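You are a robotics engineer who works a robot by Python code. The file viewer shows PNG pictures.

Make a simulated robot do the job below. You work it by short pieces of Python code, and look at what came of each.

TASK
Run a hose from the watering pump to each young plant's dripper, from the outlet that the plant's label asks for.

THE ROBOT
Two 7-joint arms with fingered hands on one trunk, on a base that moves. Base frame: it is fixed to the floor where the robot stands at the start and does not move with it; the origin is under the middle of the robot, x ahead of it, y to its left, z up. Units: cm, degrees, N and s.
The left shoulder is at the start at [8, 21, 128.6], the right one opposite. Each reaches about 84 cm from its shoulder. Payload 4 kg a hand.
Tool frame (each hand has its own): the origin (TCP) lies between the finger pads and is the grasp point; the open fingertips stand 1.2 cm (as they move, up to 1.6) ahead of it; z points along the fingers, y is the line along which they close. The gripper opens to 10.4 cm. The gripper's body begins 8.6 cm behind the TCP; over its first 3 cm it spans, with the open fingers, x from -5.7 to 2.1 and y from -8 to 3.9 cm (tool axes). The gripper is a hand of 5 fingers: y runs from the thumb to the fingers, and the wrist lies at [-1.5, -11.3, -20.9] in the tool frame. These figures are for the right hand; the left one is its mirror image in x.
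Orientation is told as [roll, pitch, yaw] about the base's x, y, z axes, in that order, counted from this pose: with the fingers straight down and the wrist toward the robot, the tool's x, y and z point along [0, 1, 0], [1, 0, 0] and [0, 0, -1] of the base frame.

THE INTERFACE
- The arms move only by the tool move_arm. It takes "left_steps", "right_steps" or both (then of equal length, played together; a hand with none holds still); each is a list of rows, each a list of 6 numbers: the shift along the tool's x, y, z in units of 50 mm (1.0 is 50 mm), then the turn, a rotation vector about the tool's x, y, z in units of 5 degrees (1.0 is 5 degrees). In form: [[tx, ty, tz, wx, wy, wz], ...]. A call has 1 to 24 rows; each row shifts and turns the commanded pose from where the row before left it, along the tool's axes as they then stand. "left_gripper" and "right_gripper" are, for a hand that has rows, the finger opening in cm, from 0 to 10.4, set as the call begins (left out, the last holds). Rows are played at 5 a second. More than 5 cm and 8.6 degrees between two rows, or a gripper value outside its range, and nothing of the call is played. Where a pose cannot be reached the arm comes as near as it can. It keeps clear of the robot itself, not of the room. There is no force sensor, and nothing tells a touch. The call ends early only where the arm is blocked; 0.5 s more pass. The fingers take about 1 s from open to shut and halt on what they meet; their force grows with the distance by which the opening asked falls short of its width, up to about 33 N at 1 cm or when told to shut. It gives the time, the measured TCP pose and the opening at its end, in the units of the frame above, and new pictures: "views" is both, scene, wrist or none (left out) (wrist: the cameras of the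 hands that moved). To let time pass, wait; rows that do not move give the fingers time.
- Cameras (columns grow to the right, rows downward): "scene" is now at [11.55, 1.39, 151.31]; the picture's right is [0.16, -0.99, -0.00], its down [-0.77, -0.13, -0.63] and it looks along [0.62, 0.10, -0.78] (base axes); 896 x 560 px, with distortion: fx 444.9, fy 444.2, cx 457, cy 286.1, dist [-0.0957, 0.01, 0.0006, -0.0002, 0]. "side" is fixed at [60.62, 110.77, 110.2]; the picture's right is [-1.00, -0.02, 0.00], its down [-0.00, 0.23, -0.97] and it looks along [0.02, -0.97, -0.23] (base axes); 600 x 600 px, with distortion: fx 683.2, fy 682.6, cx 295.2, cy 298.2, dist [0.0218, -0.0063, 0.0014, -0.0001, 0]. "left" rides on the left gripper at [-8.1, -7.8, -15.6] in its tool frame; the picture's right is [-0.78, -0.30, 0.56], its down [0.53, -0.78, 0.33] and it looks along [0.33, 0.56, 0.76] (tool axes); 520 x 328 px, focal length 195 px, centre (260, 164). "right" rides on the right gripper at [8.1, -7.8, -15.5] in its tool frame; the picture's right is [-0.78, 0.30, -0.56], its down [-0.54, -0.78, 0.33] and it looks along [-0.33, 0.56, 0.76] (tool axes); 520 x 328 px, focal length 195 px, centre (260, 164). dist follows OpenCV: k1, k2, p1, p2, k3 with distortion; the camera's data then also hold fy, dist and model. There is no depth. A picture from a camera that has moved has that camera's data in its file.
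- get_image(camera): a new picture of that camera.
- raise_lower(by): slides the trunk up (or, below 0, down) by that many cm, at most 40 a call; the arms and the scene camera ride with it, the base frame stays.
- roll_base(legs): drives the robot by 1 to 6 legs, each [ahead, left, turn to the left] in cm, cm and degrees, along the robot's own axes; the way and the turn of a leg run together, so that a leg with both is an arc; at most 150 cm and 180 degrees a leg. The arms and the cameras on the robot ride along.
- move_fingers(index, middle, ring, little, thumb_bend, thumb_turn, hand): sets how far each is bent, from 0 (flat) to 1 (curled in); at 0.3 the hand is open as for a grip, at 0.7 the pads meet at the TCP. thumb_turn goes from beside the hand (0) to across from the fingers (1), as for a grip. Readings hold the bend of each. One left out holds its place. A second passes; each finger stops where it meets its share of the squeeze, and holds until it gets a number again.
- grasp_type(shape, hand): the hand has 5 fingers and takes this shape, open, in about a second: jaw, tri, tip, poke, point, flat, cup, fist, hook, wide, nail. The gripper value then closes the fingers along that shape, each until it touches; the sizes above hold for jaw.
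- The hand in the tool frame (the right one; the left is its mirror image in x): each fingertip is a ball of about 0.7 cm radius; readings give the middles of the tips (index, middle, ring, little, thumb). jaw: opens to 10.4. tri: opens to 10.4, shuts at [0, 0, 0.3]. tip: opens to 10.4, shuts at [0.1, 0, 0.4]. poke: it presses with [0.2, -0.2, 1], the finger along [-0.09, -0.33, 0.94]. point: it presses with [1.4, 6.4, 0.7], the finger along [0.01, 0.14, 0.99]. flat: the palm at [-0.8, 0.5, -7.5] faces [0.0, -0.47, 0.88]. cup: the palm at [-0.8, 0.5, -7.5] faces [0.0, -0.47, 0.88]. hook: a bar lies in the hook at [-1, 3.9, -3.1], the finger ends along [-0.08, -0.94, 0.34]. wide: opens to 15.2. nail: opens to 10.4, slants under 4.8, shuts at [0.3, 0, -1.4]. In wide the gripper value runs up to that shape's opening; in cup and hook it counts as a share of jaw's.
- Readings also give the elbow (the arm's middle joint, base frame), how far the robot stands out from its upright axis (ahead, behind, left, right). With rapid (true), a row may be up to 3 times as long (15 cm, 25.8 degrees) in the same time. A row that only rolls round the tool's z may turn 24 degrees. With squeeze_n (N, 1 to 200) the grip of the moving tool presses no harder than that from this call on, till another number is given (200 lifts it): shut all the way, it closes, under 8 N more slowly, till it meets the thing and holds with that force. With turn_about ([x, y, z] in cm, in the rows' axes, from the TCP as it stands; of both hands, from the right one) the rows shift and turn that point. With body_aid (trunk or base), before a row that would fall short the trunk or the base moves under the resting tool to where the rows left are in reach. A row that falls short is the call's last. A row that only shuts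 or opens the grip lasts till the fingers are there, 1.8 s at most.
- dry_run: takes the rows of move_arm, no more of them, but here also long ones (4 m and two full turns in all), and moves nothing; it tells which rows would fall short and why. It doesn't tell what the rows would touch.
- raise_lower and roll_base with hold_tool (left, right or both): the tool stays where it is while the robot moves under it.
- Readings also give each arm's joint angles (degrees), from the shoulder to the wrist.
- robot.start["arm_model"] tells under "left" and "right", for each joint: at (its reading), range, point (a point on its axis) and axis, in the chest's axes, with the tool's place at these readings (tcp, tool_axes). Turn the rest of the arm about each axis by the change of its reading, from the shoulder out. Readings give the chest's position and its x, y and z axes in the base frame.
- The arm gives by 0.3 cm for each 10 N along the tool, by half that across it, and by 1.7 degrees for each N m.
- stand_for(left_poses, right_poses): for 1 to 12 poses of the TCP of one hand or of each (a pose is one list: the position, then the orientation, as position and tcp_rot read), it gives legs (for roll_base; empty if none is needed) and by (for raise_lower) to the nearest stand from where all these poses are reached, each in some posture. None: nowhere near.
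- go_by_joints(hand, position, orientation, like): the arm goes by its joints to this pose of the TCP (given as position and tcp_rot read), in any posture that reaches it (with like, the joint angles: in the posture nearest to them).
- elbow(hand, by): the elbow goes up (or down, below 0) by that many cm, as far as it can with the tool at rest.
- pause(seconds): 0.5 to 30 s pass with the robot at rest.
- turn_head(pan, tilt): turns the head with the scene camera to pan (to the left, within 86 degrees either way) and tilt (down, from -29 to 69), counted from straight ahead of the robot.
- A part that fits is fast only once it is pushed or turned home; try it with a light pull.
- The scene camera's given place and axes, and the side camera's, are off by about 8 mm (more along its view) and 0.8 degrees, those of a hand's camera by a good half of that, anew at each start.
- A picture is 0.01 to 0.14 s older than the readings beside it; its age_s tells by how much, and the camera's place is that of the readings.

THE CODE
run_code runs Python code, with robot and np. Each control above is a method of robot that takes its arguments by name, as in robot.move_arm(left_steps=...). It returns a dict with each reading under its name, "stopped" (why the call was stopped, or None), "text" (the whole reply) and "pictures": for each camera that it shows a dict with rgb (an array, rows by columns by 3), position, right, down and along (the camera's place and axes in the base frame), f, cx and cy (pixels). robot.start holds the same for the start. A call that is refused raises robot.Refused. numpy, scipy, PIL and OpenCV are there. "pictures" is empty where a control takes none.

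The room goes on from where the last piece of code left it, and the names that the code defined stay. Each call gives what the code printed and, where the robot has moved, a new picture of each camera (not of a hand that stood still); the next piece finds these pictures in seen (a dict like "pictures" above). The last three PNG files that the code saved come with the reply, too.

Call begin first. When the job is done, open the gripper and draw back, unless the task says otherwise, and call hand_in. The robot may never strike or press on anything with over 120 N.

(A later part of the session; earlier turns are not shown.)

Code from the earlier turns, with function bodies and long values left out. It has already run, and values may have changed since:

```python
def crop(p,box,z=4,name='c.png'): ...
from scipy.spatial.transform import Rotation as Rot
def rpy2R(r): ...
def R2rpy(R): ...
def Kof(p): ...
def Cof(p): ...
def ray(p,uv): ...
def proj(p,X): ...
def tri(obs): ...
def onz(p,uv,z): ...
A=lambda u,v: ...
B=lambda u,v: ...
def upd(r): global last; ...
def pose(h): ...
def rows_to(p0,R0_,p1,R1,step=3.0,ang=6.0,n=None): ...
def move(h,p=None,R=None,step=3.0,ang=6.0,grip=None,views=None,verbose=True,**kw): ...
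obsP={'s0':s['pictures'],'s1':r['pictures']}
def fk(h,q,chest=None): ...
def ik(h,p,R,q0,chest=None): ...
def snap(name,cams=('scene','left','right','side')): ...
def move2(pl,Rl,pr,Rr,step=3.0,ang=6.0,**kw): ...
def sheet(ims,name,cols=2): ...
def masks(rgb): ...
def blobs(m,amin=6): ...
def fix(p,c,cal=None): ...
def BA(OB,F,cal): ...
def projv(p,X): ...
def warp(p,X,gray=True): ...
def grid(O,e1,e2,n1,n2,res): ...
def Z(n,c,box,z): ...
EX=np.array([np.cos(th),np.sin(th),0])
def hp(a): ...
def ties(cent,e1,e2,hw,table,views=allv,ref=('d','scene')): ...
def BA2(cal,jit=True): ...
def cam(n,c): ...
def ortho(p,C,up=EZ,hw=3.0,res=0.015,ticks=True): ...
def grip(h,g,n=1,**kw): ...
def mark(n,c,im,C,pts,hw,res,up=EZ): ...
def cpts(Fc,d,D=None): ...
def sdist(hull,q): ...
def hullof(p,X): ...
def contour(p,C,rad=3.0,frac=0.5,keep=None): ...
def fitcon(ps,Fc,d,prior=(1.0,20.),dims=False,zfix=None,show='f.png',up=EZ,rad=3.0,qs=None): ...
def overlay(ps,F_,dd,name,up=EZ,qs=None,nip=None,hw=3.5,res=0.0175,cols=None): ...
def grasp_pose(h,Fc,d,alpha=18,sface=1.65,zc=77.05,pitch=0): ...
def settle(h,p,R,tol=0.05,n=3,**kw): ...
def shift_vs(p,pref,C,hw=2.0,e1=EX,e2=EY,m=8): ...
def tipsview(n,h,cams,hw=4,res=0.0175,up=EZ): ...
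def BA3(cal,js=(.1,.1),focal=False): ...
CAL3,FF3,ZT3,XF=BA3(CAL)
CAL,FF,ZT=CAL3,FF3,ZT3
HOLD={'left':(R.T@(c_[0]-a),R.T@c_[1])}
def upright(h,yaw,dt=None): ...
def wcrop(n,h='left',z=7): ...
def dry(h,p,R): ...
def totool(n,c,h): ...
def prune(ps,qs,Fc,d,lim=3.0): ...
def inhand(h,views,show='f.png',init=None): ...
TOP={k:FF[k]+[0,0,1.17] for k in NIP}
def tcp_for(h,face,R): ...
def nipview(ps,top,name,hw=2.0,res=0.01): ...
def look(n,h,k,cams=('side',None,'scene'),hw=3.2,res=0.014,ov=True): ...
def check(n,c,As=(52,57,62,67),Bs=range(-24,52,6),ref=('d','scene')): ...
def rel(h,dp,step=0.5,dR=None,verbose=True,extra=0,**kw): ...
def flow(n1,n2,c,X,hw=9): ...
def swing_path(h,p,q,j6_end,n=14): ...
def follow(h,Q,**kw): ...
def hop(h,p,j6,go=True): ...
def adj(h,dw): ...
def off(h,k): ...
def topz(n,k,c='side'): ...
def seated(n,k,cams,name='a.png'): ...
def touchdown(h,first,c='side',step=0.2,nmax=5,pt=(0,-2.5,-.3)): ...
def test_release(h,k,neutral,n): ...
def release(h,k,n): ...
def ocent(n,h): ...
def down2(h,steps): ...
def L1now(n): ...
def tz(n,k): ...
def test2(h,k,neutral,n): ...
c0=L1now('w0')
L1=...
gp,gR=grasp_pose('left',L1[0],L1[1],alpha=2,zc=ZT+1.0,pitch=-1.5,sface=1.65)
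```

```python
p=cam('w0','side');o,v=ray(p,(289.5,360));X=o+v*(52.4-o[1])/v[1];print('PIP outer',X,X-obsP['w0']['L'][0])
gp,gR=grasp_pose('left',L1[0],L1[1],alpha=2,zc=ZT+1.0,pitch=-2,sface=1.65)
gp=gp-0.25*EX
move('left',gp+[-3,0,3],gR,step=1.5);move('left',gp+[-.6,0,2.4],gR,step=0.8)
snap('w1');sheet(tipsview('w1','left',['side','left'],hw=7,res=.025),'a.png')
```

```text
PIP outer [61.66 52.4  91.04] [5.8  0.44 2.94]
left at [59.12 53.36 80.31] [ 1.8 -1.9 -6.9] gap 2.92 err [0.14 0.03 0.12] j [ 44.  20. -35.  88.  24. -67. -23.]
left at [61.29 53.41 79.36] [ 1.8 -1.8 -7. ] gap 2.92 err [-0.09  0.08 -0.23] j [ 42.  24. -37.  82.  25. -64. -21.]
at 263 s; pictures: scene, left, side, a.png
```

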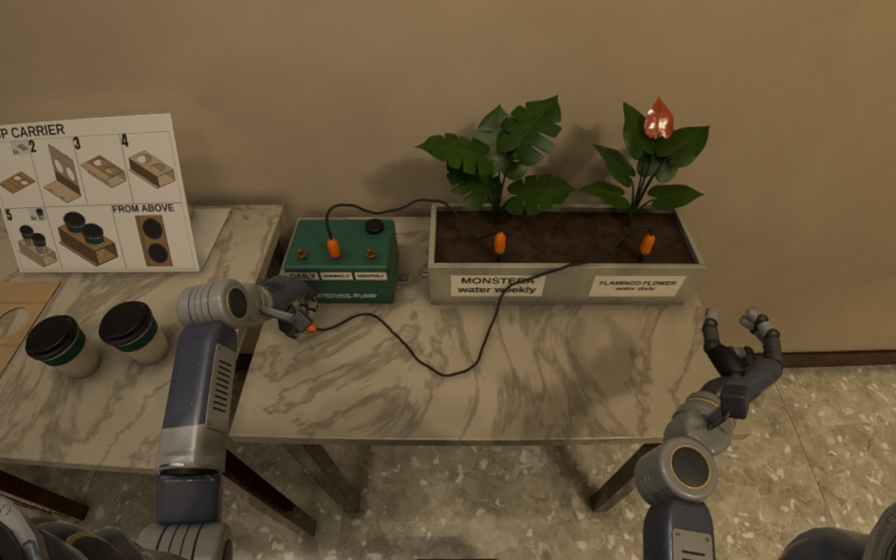

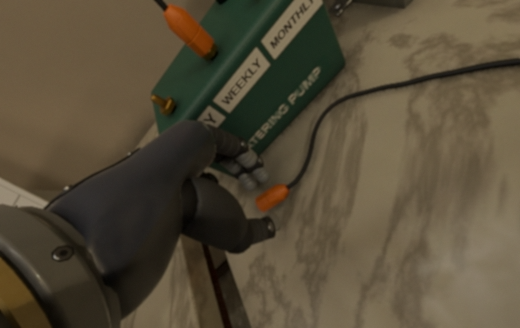

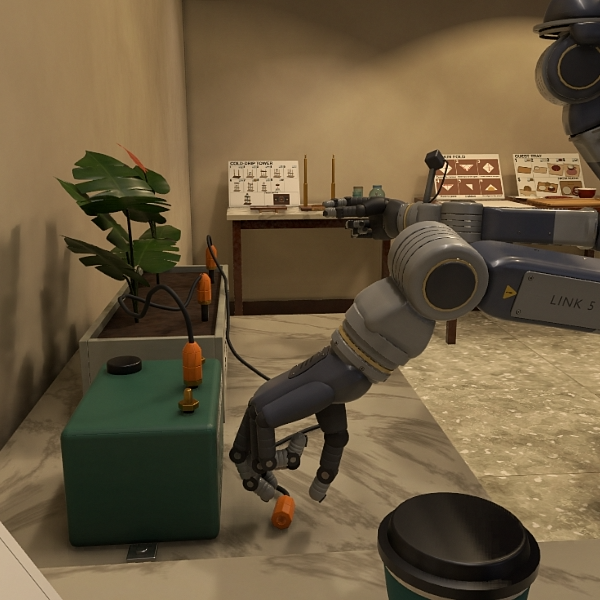

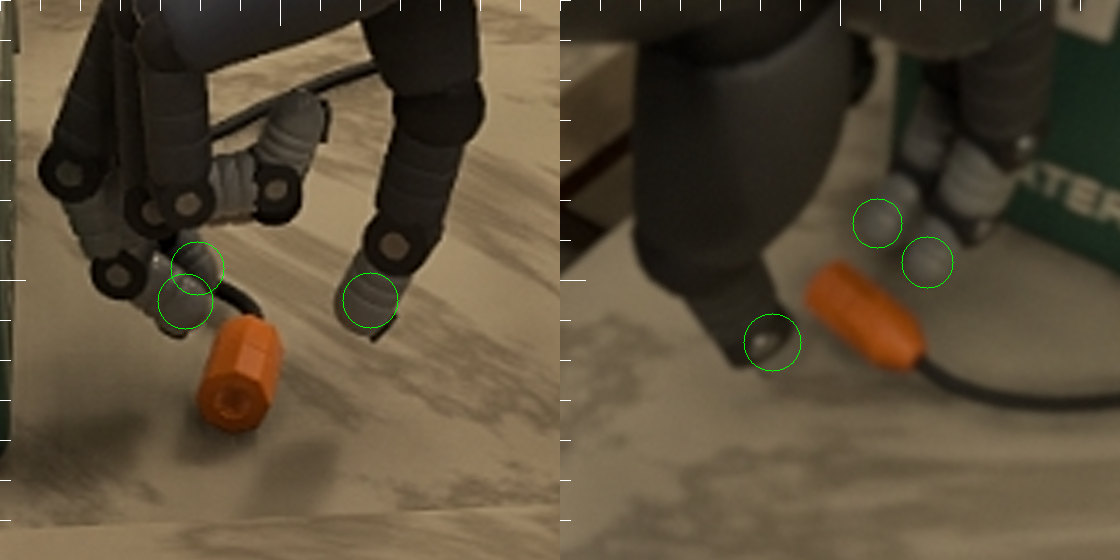

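```python
a,R=pose('left');dR=Rot.from_rotvec(R[:,0]*np.radians(-7)).as_matrix();print(R2rpy(dR@R))
rel('left',[0,0,0],dR=dR)
rel('left',[0.68,0,-0.3],0.3,extra=1)
snap('w2',('side','left'));ims=tipsview('w2','left',['side'],hw=7,res=.025)
rel('left',[0,0,-1.4],0.4,extra=1)
snap('w3',('side','left'));ims+=tipsview('w3','left',['side'],hw=7,res=.025);sheet(ims,'a.png')
```

```text
[ 1.82 -8.8  -7.22]
left moved [0.01 0.   0.18] at [61.3  53.41 79.54] [ 2.1 -9.2 -7. ] gap 2.92 [[-0.94, 2.24, 0.38], [0.89, 2.23, 0.39], [-0.06, -2.28, 0.36]] t 263.3
left moved [ 0.6  -0.02 -0.35] at [61.9  53.39 79.19] [ 2.1 -9.1 -7. ] gap 2.92 [[-0.94, 2.24, 0.38], [0.89, 2.23, 0.39], [-0.06, -2.28, 0.36]] t 264.2
left moved [ 0.04 -0.04 -1.49] at [61.94 53.35 77.7 ] [ 2.1 -9.1 -7. ] gap 2.92 [[-0.94, 2.24, 0.38], [0.89, 2.23, 0.39], [-0.06, -2.28, 0.36]] t 265.3
at 265 s; pictures: scene, left, side, a.png
```

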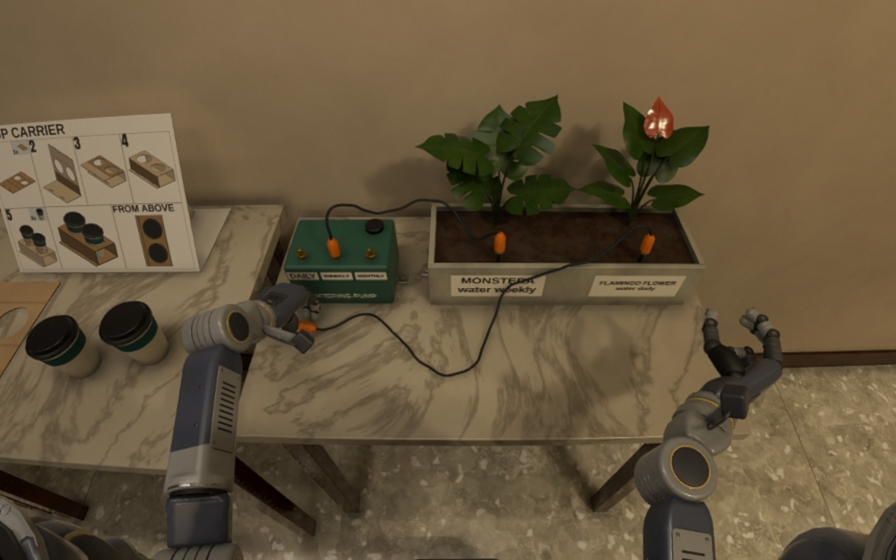

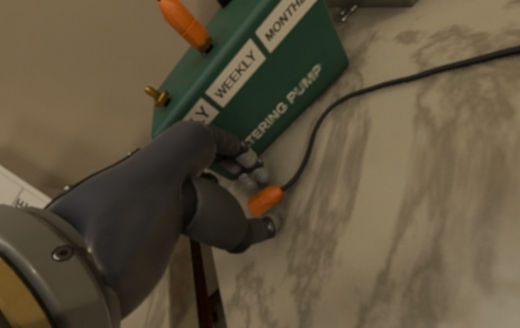

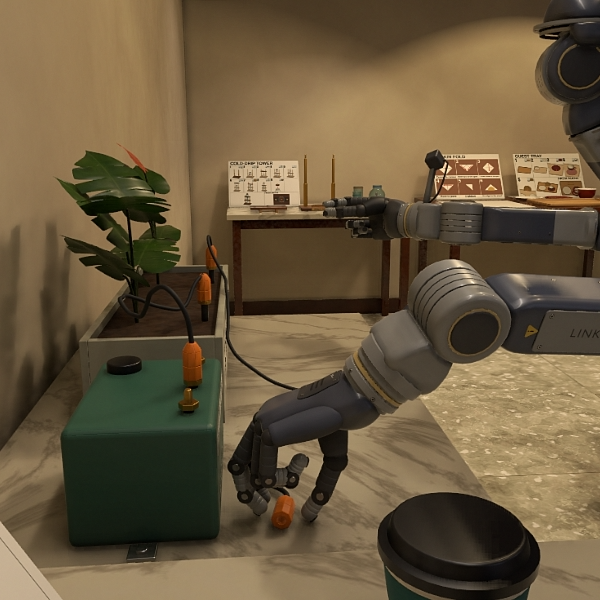

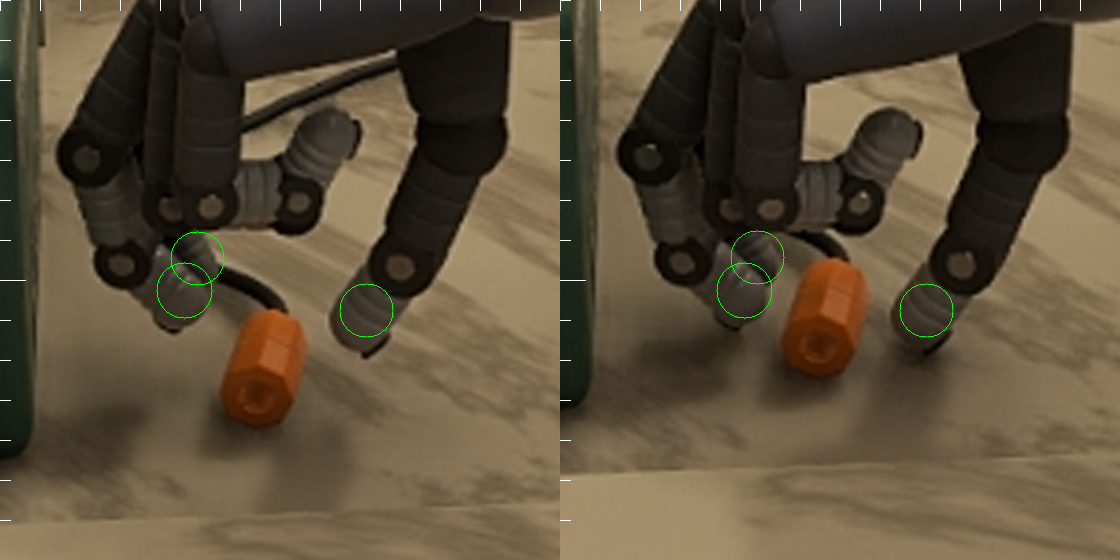

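```python
rel('left',[0.05,0,-0.12])
grip('left',0,6,squeeze_n=6)
rel('left',[-3.5,-1,0.05],0.6,extra=1)
grip('left',3.4,4)
rel('left',[0,0,1.2],0.6)
snap('w4');a,R=pose('left')
L1=fitcon([cam('w4','side'),cam('w4','left')],L1[0]+[-3.6,-1,0],L1[1],show='f.png',zfix=ZT+.97);print(L1)
gp,gR=grasp_pose('left',L1[0],L1[1],alpha=2,zc=ZT+1.0,pitch=-2,sface=1.65);print(gp,R2rpy(gR))
```

```text
left moved [ 0.09  0.06 -0.1 ] at [62.03 53.41 77.6 ] [ 2.1 -9.1 -7. ] gap 2.97 [[-0.94, 2.24, 0.38], [0.89, 2.23, 0.39], [-0.06, -2.28, 0.36]] t 266.0
gap 1.47 tips [[-0.86, 1.6, 0.31], [0.8, 1.47, 0.45], [-0.07, -1.34, 0.28]] [0.63, 0.64, 1.0, 1.0, 0.65, 1.0]
left moved [-3.4  -1.24  0.07] at [58.61 52.3  77.62] [ 2.1 -9.1 -7. ] gap 1.42 [[-0.9, 1.51, 0.42], [0.93, 1.42, 0.34], [0.02, -1.41, 0.24]] t 270.0
gap 3.38 tips [[-0.91, 2.48, 0.38], [0.86, 2.39, 0.35], [0.05, -2.49, 0.32]] [0.57, 0.57, 0.95, 0.96, 0.57, 1.0]
left moved [0.05 0.15 1.15] at [58.68 52.45 78.82] [ 2.1 -9.  -7. ] gap 3.38 [[-0.91, 2.48, 0.38], [0.86, 2.39, 0.35], [0.05, -2.49, 0.32]] t 273.0
(array([58.58, 54.09, 76.76]), array([-0.12,  0.99, -0.02]))
[58.77 52.44 77.19] [ 2.   -2.    7.17]
at 273 s; pictures: scene, left, side, f.png
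```

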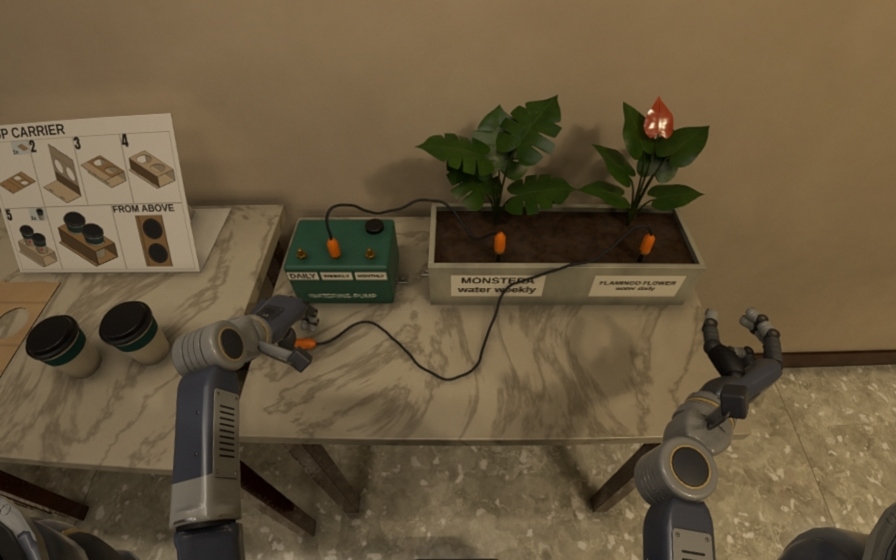

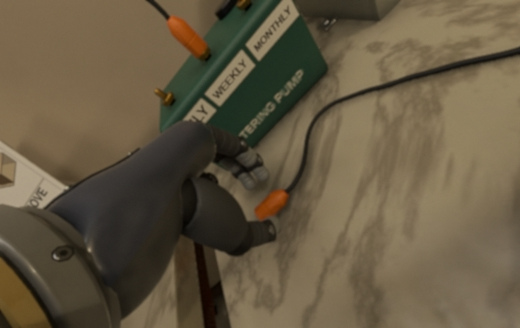

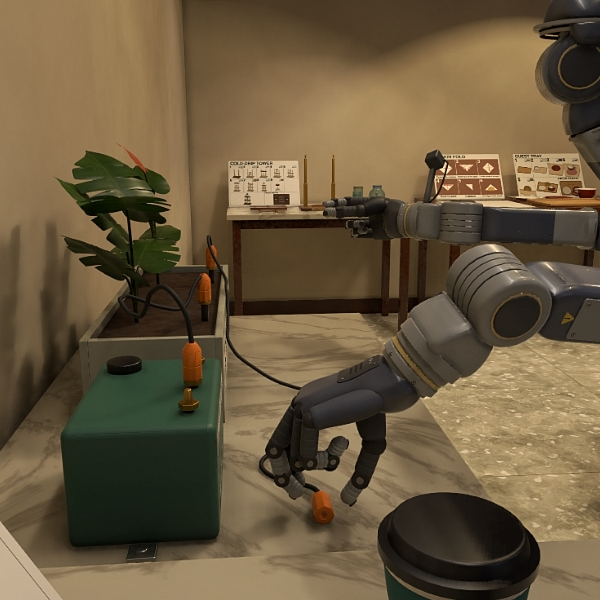

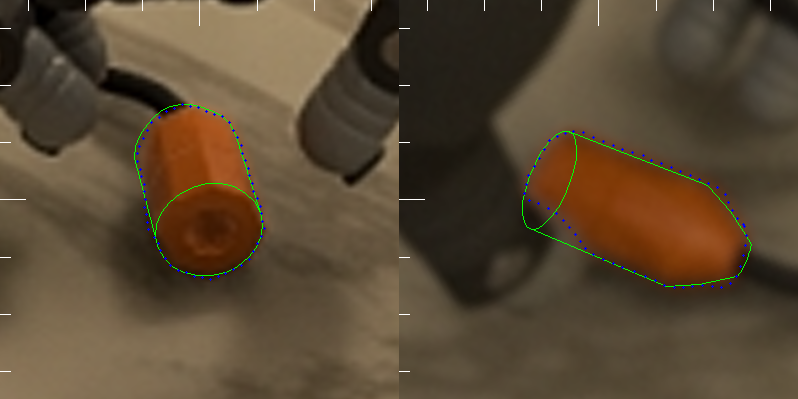

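```python
move('left',gp+[0,0,1.7],gR,ang=4)
a,R=pose('left')
rel('left',gp+[0,0,.45]-a,0.5,extra=1)
down2('left',[[0,0,-.25],[0,0,-.2],[0,0,-.2],[0,0,-.2]])
snap('w5',('side','left'));ims=tipsview('w5','left',['side','left']);sheet(ims,'a.png')
```

```text
left at [58.55 52.33 78.87] [ 1.9 -1.9  7.2] gap 3.34 err [-0.22 -0.11 -0.02] j [ 40.  15. -35.  90.   9. -63.  -4.]
left moved [ 0.33  0.14 -1.21] at [58.88 52.47 77.66] [ 1.9 -2.1  7.2] gap 3.34 [[-0.91, 2.48, 0.38], [0.86, 2.39, 0.35], [0.05, -2.49, 0.32]] t 275.1
left moved [-0.11 -0.01 -0.18] at [58.77 52.46 77.48] [ 1.9 -2.1  7.2] gap 3.34 [[-0.91, 2.48, 0.38], [0.86, 2.39, 0.35], [0.05, -2.49, 0.32]] t 275.7
   conn px [263.45 202.28] [-1.46 -0.72]
left moved [ 0.12  0.03 -0.06] at [58.89 52.49 77.42] [ 1.9 -2.1  7.2] gap 3.34 [[-0.91, 2.48, 0.38], [0.86, 2.39, 0.35], [0.05, -2.49, 0.32]] t 276.2
   conn px [262.97 201.84] [-0.48 -0.44]
left moved [-0.01  0.   -0.02] at [58.88 52.49 77.4 ] [ 1.9 -2.1  7.2] gap 3.37 [[-0.91, 2.48, 0.38], [0.86, 2.39, 0.35], [0.05, -2.49, 0.32]] t 276.7
   conn px [263.04 201.77] [ 0.08 -0.07]
at 277 s; pictures: scene, left, side, a.png
```

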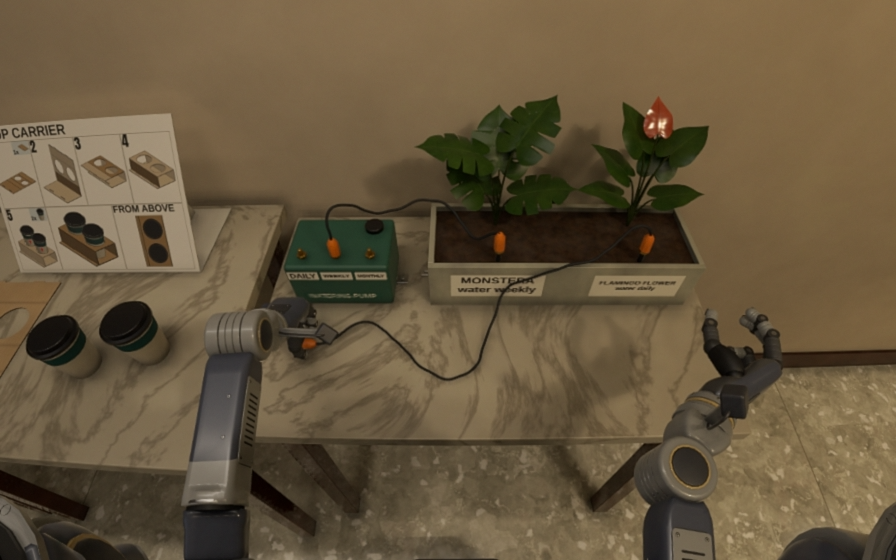

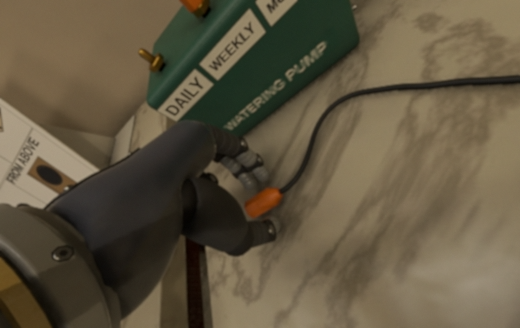

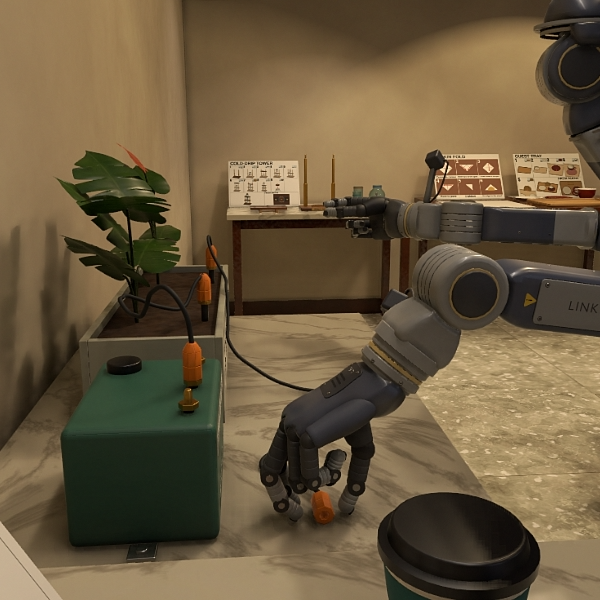

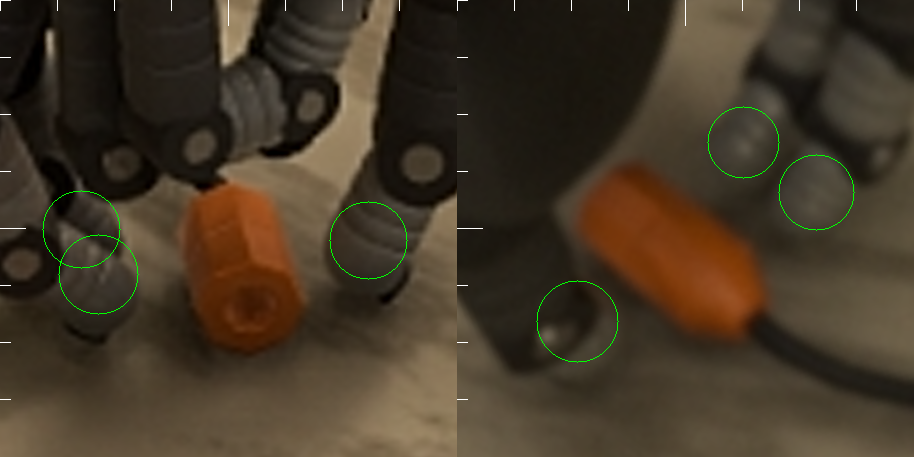

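```python
rel('left',[0,0,0.1])
grip('left',0,6,squeeze_n=9);snap('w6',('left',))
rel('left',[0,0,2.3],0.6)
snap('w7');sheet(tipsview('w7','left',['side','left','scene']),'a.png',3)
H=inhand('left',[('w7','side'),('w7','left')],init=(np.array([1.7,-.2,.45]),np.array([1,0,0.])))
sheet([wcrop(n,'left') for n in('r8','w6','w7')],'b.png',3)
```

```text
left moved [ 0.01  0.   -0.01] at [58.89 52.49 77.39] [ 1.9 -1.8  7.1] gap 3.37 [[-0.91, 2.48, 0.38], [0.86, 2.39, 0.35], [0.05, -2.49, 0.32]] t 277.0
gap 1.3 tips [[-0.9, 1.03, 0.38], [0.81, 1.16, 0.4], [-0.02, -1.84, 0.31]] [0.67, 0.67, 1.0, 1.0, 0.63, 1.0]
left moved [-0.03 -0.01  1.96] at [58.87 52.49 79.36] [ 1.9 -1.9  7.1] gap 1.29 [[-1.0, 1.18, 0.42], [0.81, 1.16, 0.4], [-0.02, -1.84, 0.31]] t 280.6
in hand [ 1.54 -0.33  0.59] [ 1.   -0.02  0.04] tilt [-1.    2.15]
at 281 s; pictures: scene, left, side, a.png, f.png, b.png
```

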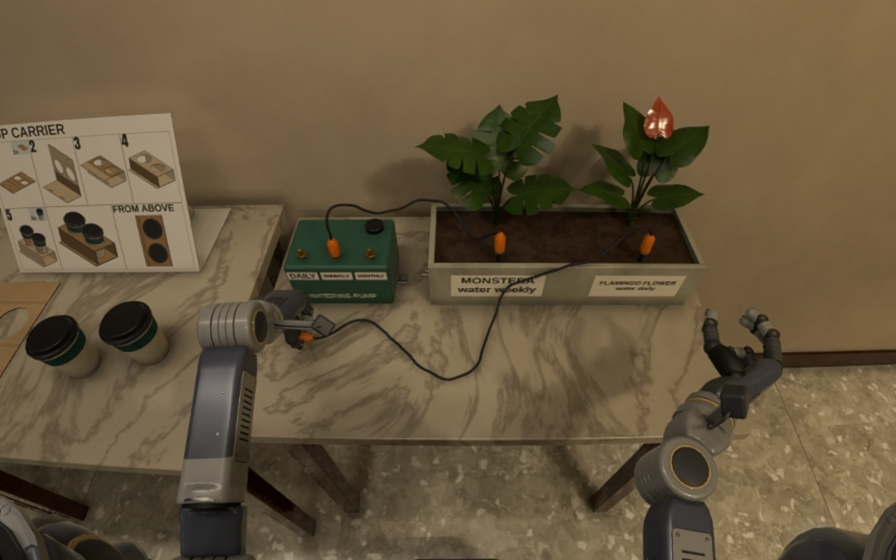

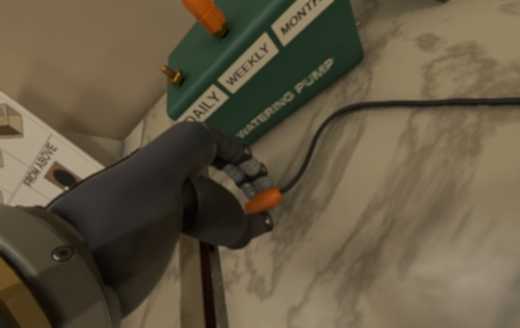

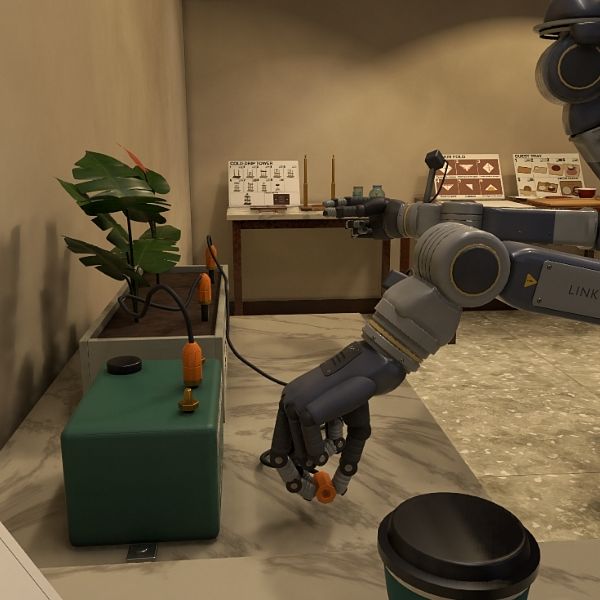

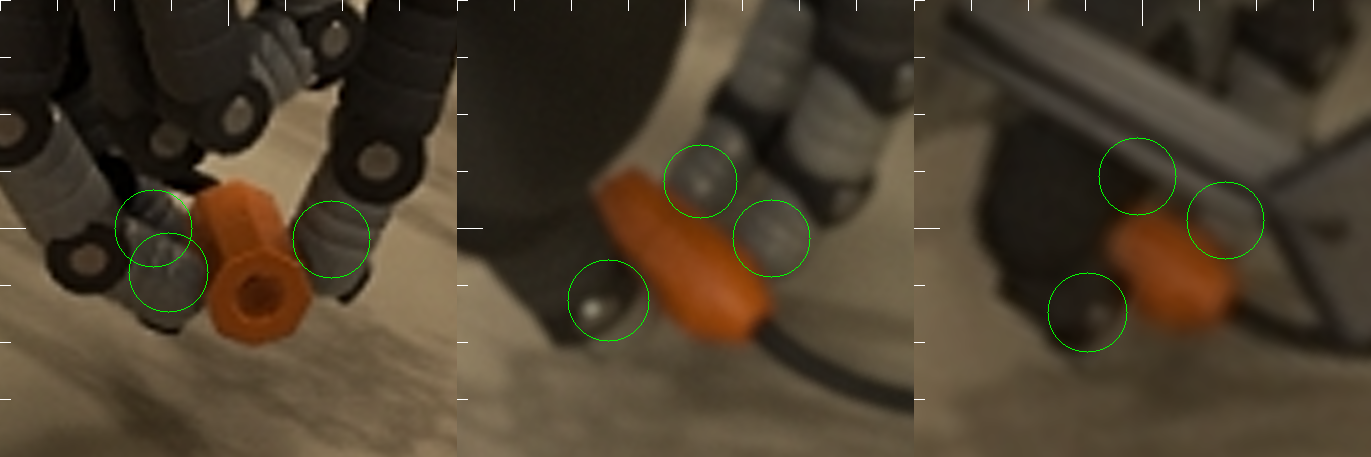

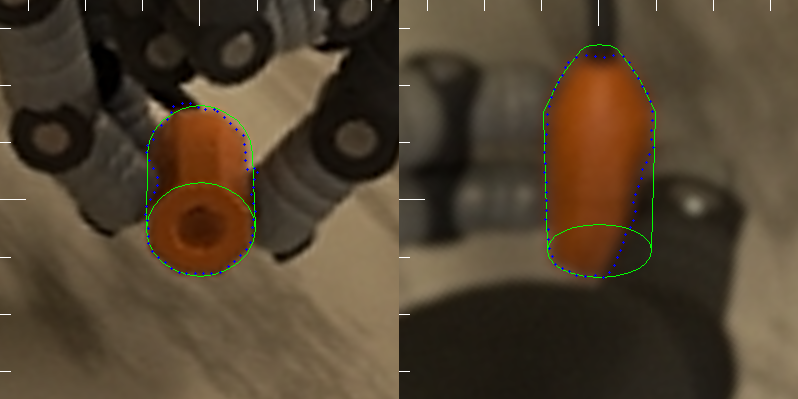

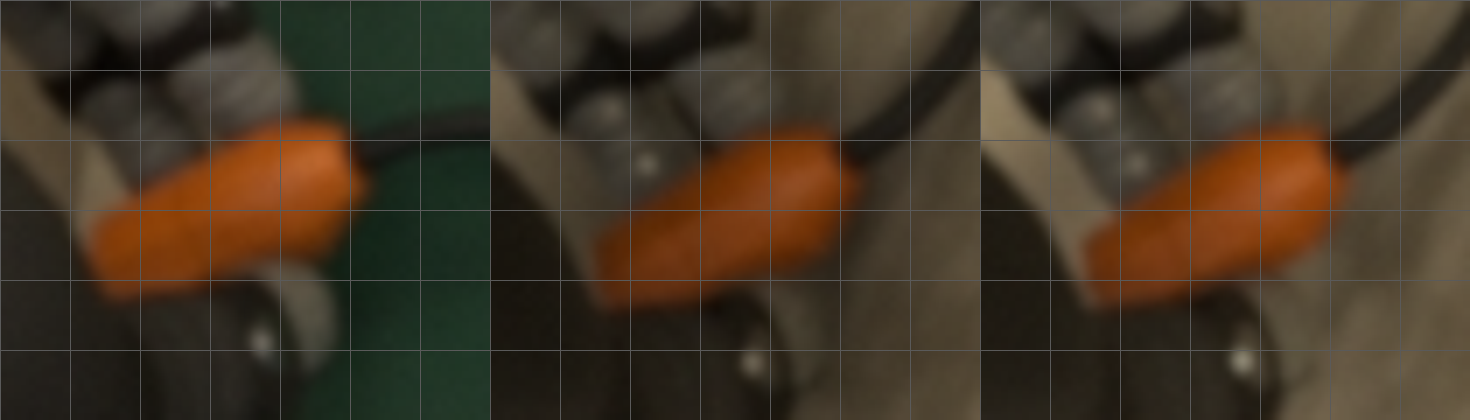

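```python
HOLD['left']=(np.array([1.65,-.3,.55]),np.array([.999,-.01,.03]))
move('left',[60,48,89],[-15,0,10],step=1.5,ang=5)
move('left',[63,46,96],[-90,0,42],step=1.5,ang=6)
hop('left',[63,47,96],35)
Ru=upright('left',108);print(R2rpy(Ru))
tp=tcp_for('left',TOP['daily']-6.5*EX+[0,0,1.5],Ru);dry('left',tcp_for('left',TOP['daily']-[0,0,2.3],Ru),Ru)
move('left',tp,Ru,step=1.5)
look('w8','left','daily');sheet([wcrop(n,'left') for n in('w6','w7','w8')],'b.png',3)
nipview([cam('a','side'),cam('w8','side'),cam('w7','scene'),cam('w8','scene'),cam('w8','left'),cam('w7','left'),cam('w3','left')],TOP['daily'],'c.png')
```

```text
left at [60.03 47.84 89.02] [-14.8  -0.3  10.2] gap 1.29 err [ 0.03 -0.16  0.02] j [ 37.  25. -32.  98.  25. -80.  10.]
left at [62.72 46.05 95.9 ] [-90.3   0.4  42.1] gap 1.29 err [-0.28  0.05 -0.1 ] j [ 37.   1. -18.  92.  85. -36.   7.]
to [  7.  -3. -18.  93.  82.  35.   7.] [63.   47.   95.98] [-93.91  -1.5   82.17] elbow [11.02 41.59 90.76] path box [62.54 46.05 95.95] [65.35 47.   96.16]
[63.06, 47.01, 95.92] [-93.6, -1.6, 82.2] [8.2, -3.5, -19.6, 93.4, 81.8, 34.8, 6.6] 1.29 288.2
[-88.28  -0.57 108.04]
every row is in reach
left fingertips at the last pose, as now bent (base frame): [[70.0, 55.5, 89.3], [70.0, 55.4, 87.5], [63.9, 51.7, 86.1], [63.3, 51.5, 84.9], [70.8, 52.6, 88.4]]
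left at [63.4  53.56 92.06] [-88.7  -0.5 108.2] gap 1.29 err [-0.1  -0.01 -0.05] j [  3.   9. -22.  78.  93.  68.   2.]
w8 face-top [-6.56 -0.67  1.45] dir [ 0.01  0.   -1.  ] gap 1.29
at 290 s; pictures: scene, left, side, a.png, b.png, c.png
```

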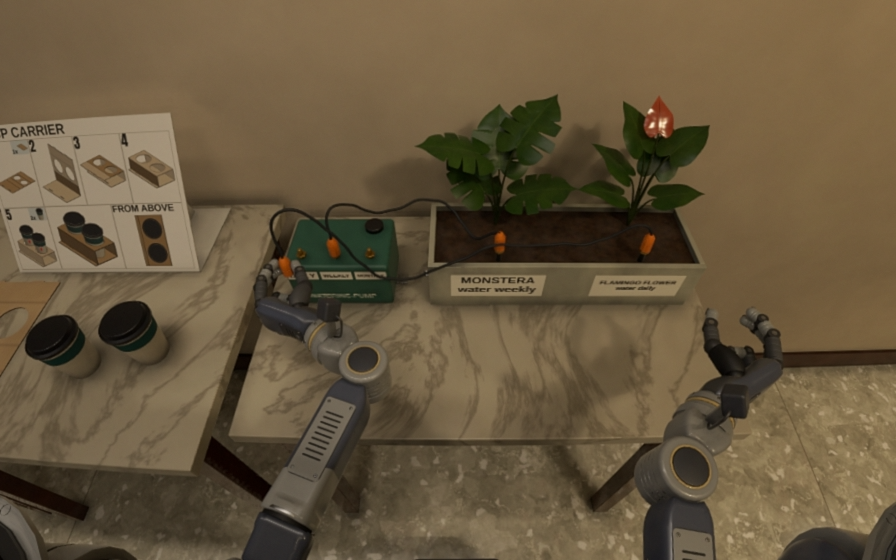

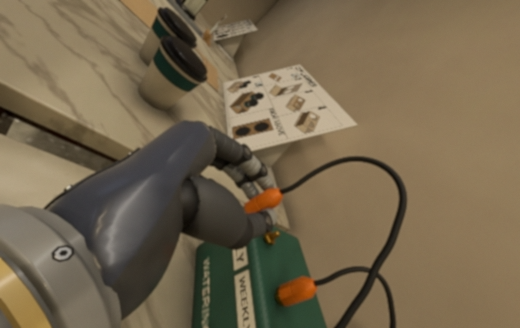

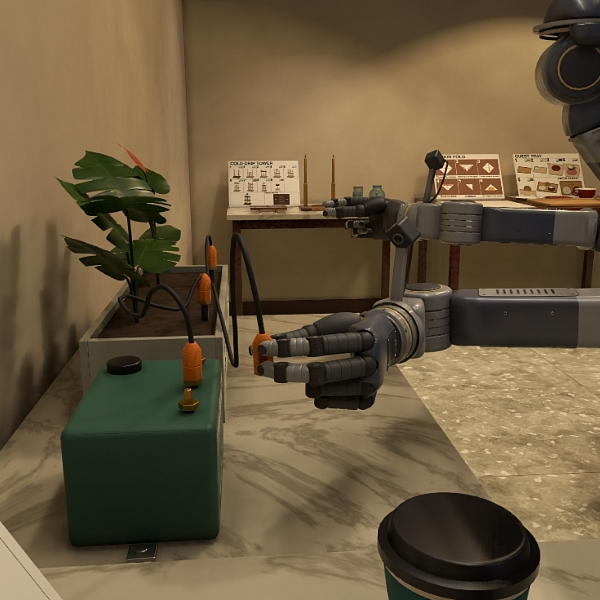

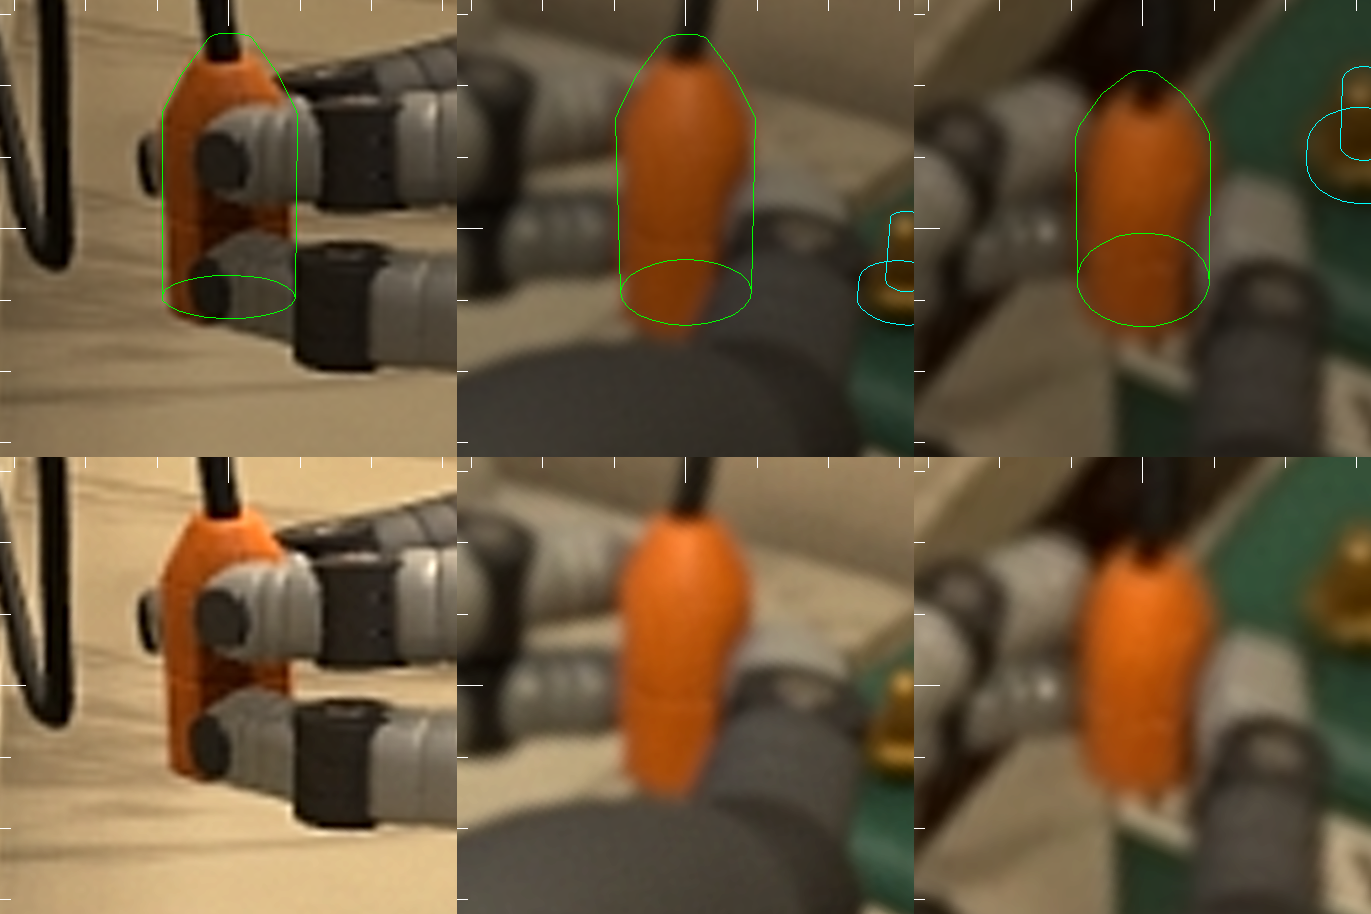

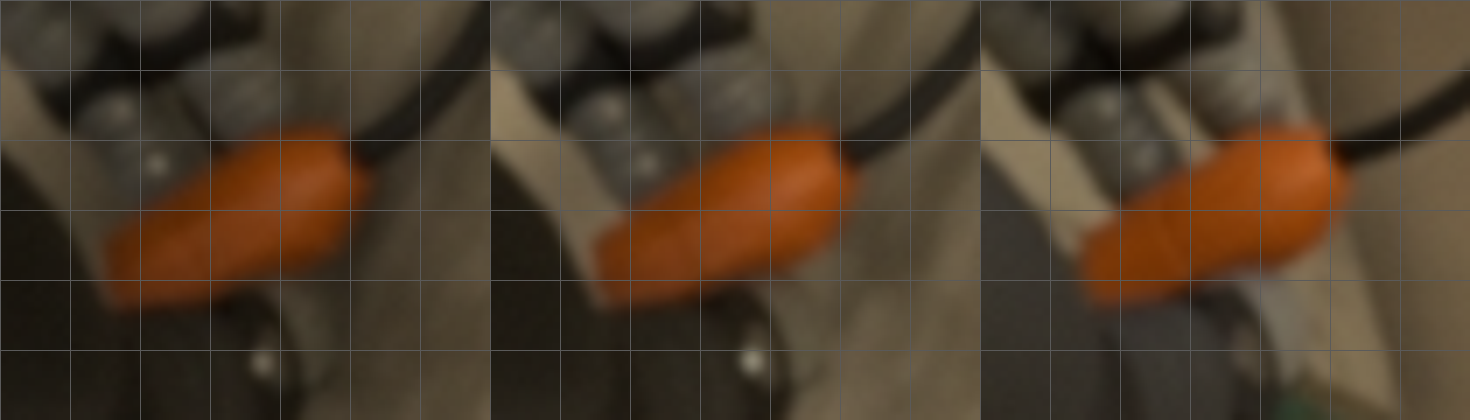

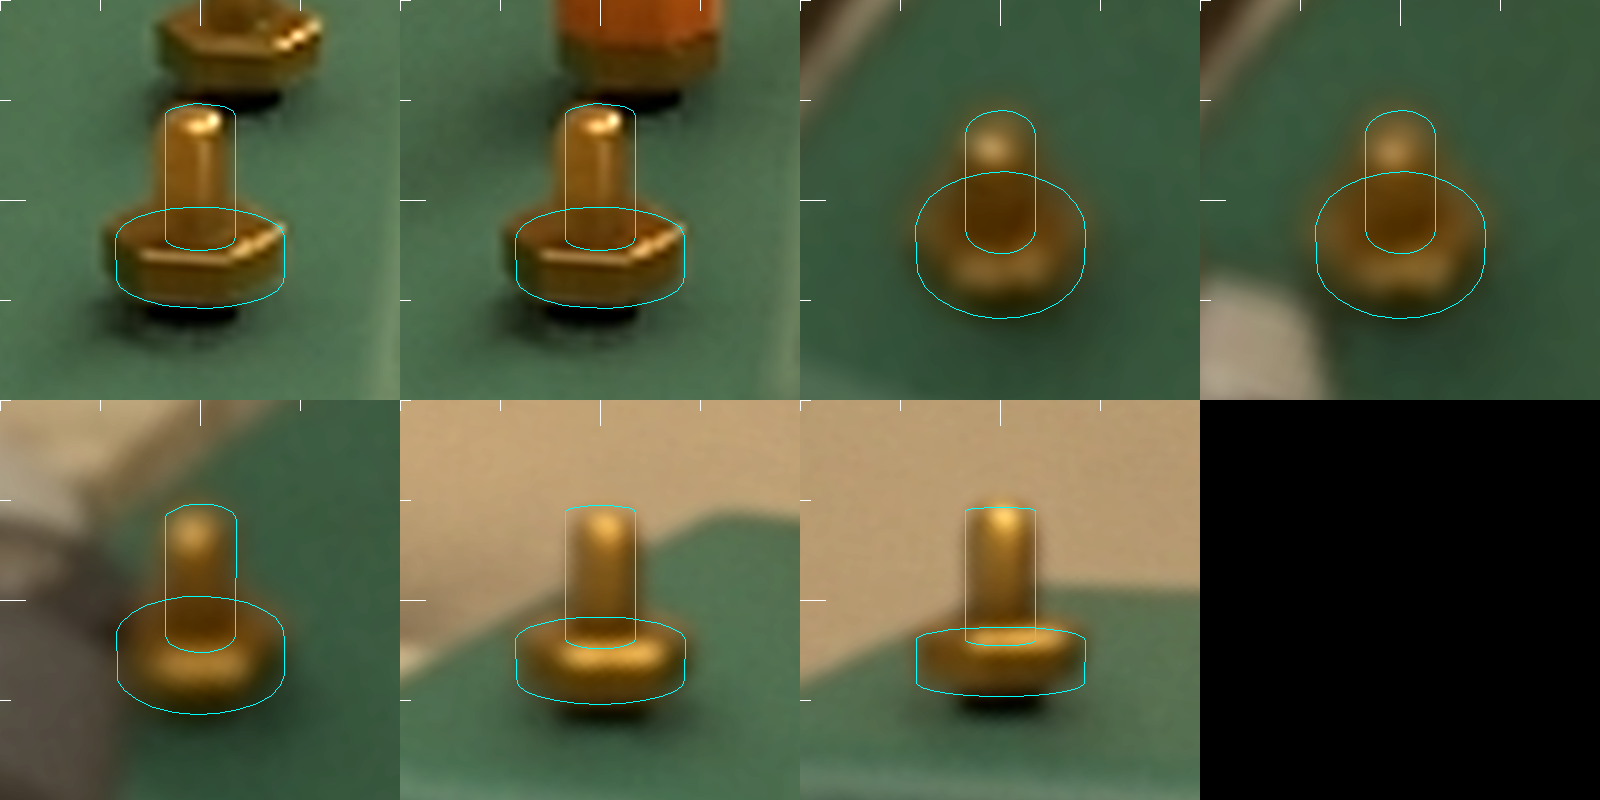

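```python
TOP['daily']=TOP['daily']+[.07,.07,0]
adj('left',[-.05,0,-.22]);o=off('left','daily');print(o)
rel('left',[-o[0],-o[1],0.7-o[2]],0.7,extra=1)
look('w9','left','daily')
```

```text
[-6.68 -0.74  1.23]
left moved [ 6.83  0.64 -0.38] at [70.23 54.2  91.68] [-88.7  -0.5 108.1] gap 1.29 [[-1.0, 1.18, 0.42], [0.81, 1.16, 0.4], [-0.02, -1.84, 0.31]] t 292.4
w9 face-top [ 0.15 -0.1   0.85] dir [ 0.01  0.   -1.  ] gap 1.29
at 292 s; pictures: scene, left, side, a.png
```

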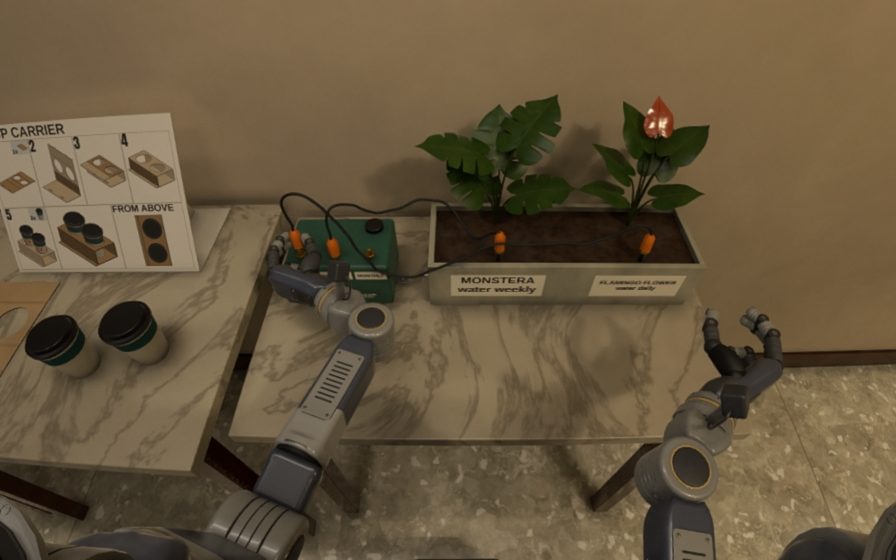

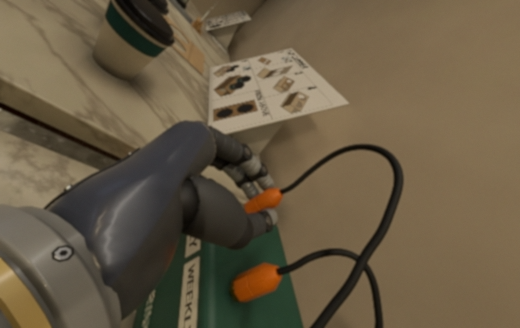

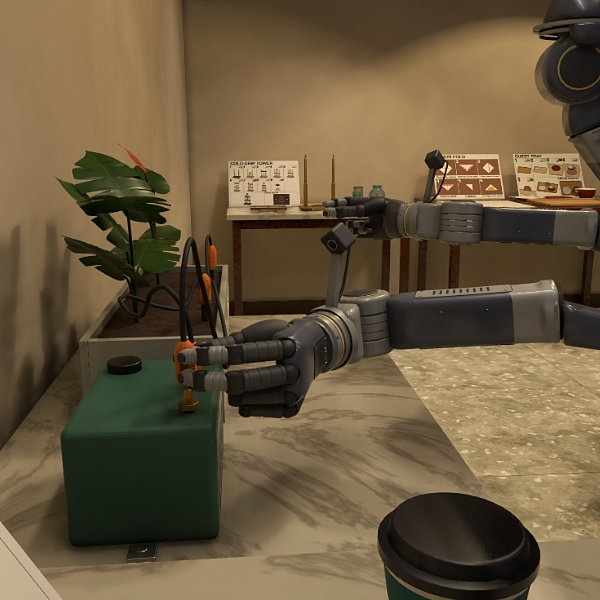

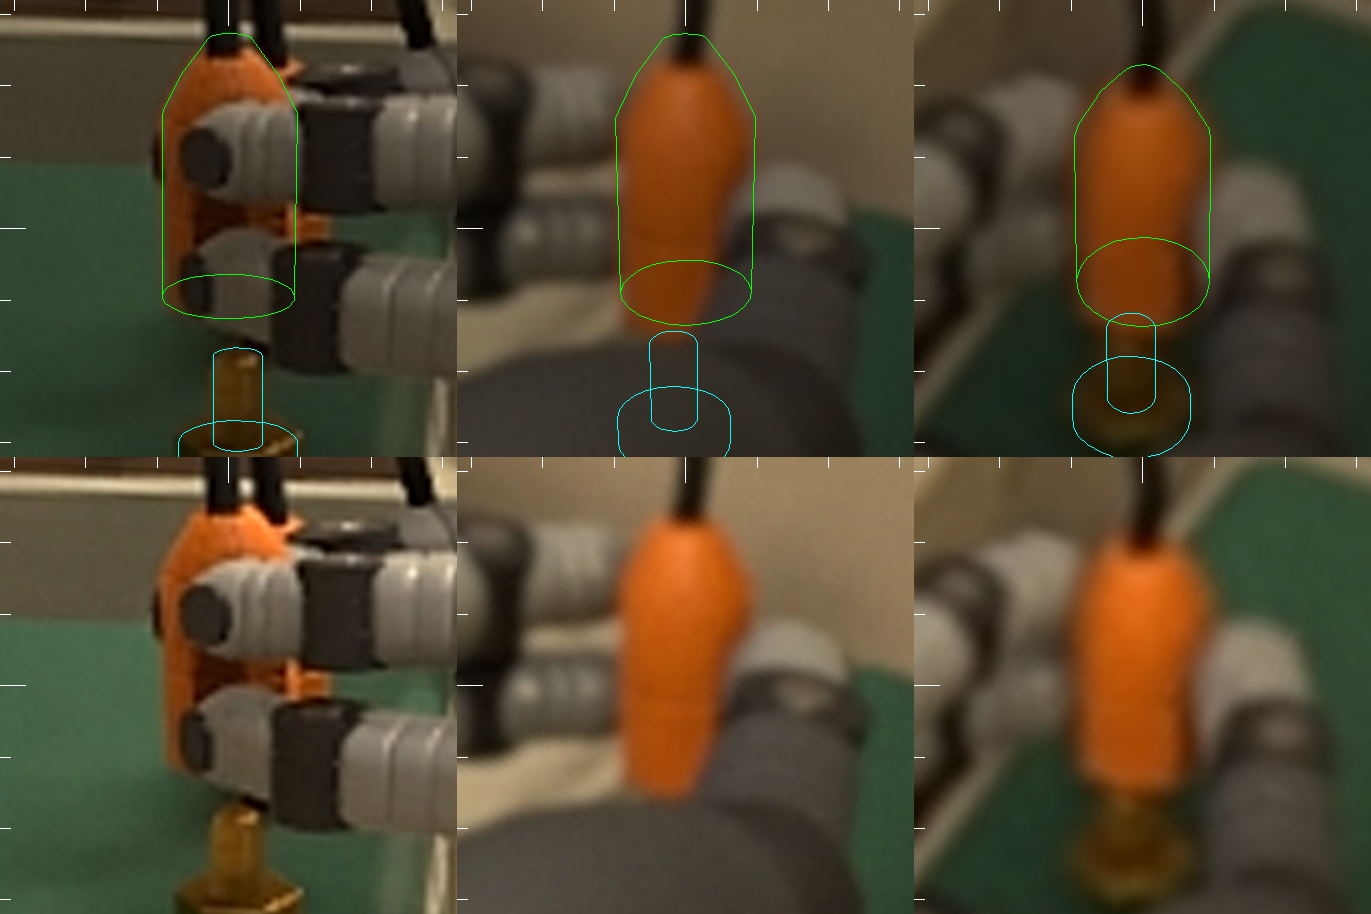

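```python
print(topz('w9','daily','scene'))
rel('left',[-.12,-.01,-.3],0.3)
rel('left',[0,0,-.8],0.2,extra=1)
look('w10','left','daily');print(topz('w10','daily','scene'))
```

```text
(np.float64(4.3), np.float64(0.12))
left moved [-0.21  0.05 -0.41] at [70.02 54.25 91.27] [-88.7  -0.5 108.1] gap 1.29 [[-1.0, 1.18, 0.42], [0.81, 1.16, 0.4], [-0.02, -1.84, 0.31]] t 293.1
left moved [-0.07 -0.11 -0.7 ] at [69.95 54.14 90.57] [-89.   -0.6 108.1] gap 1.29 [[-1.0, 1.18, 0.42], [0.81, 1.16, 0.4], [0.04, -1.69, 0.37]] t 294.2
w10 face-top [-0.12 -0.16 -0.25] dir [ 0.01  0.   -1.  ] gap 1.29
(np.float64(3.32), np.float64(0.03))
at 294 s; pictures: scene, left, side, a.png
```

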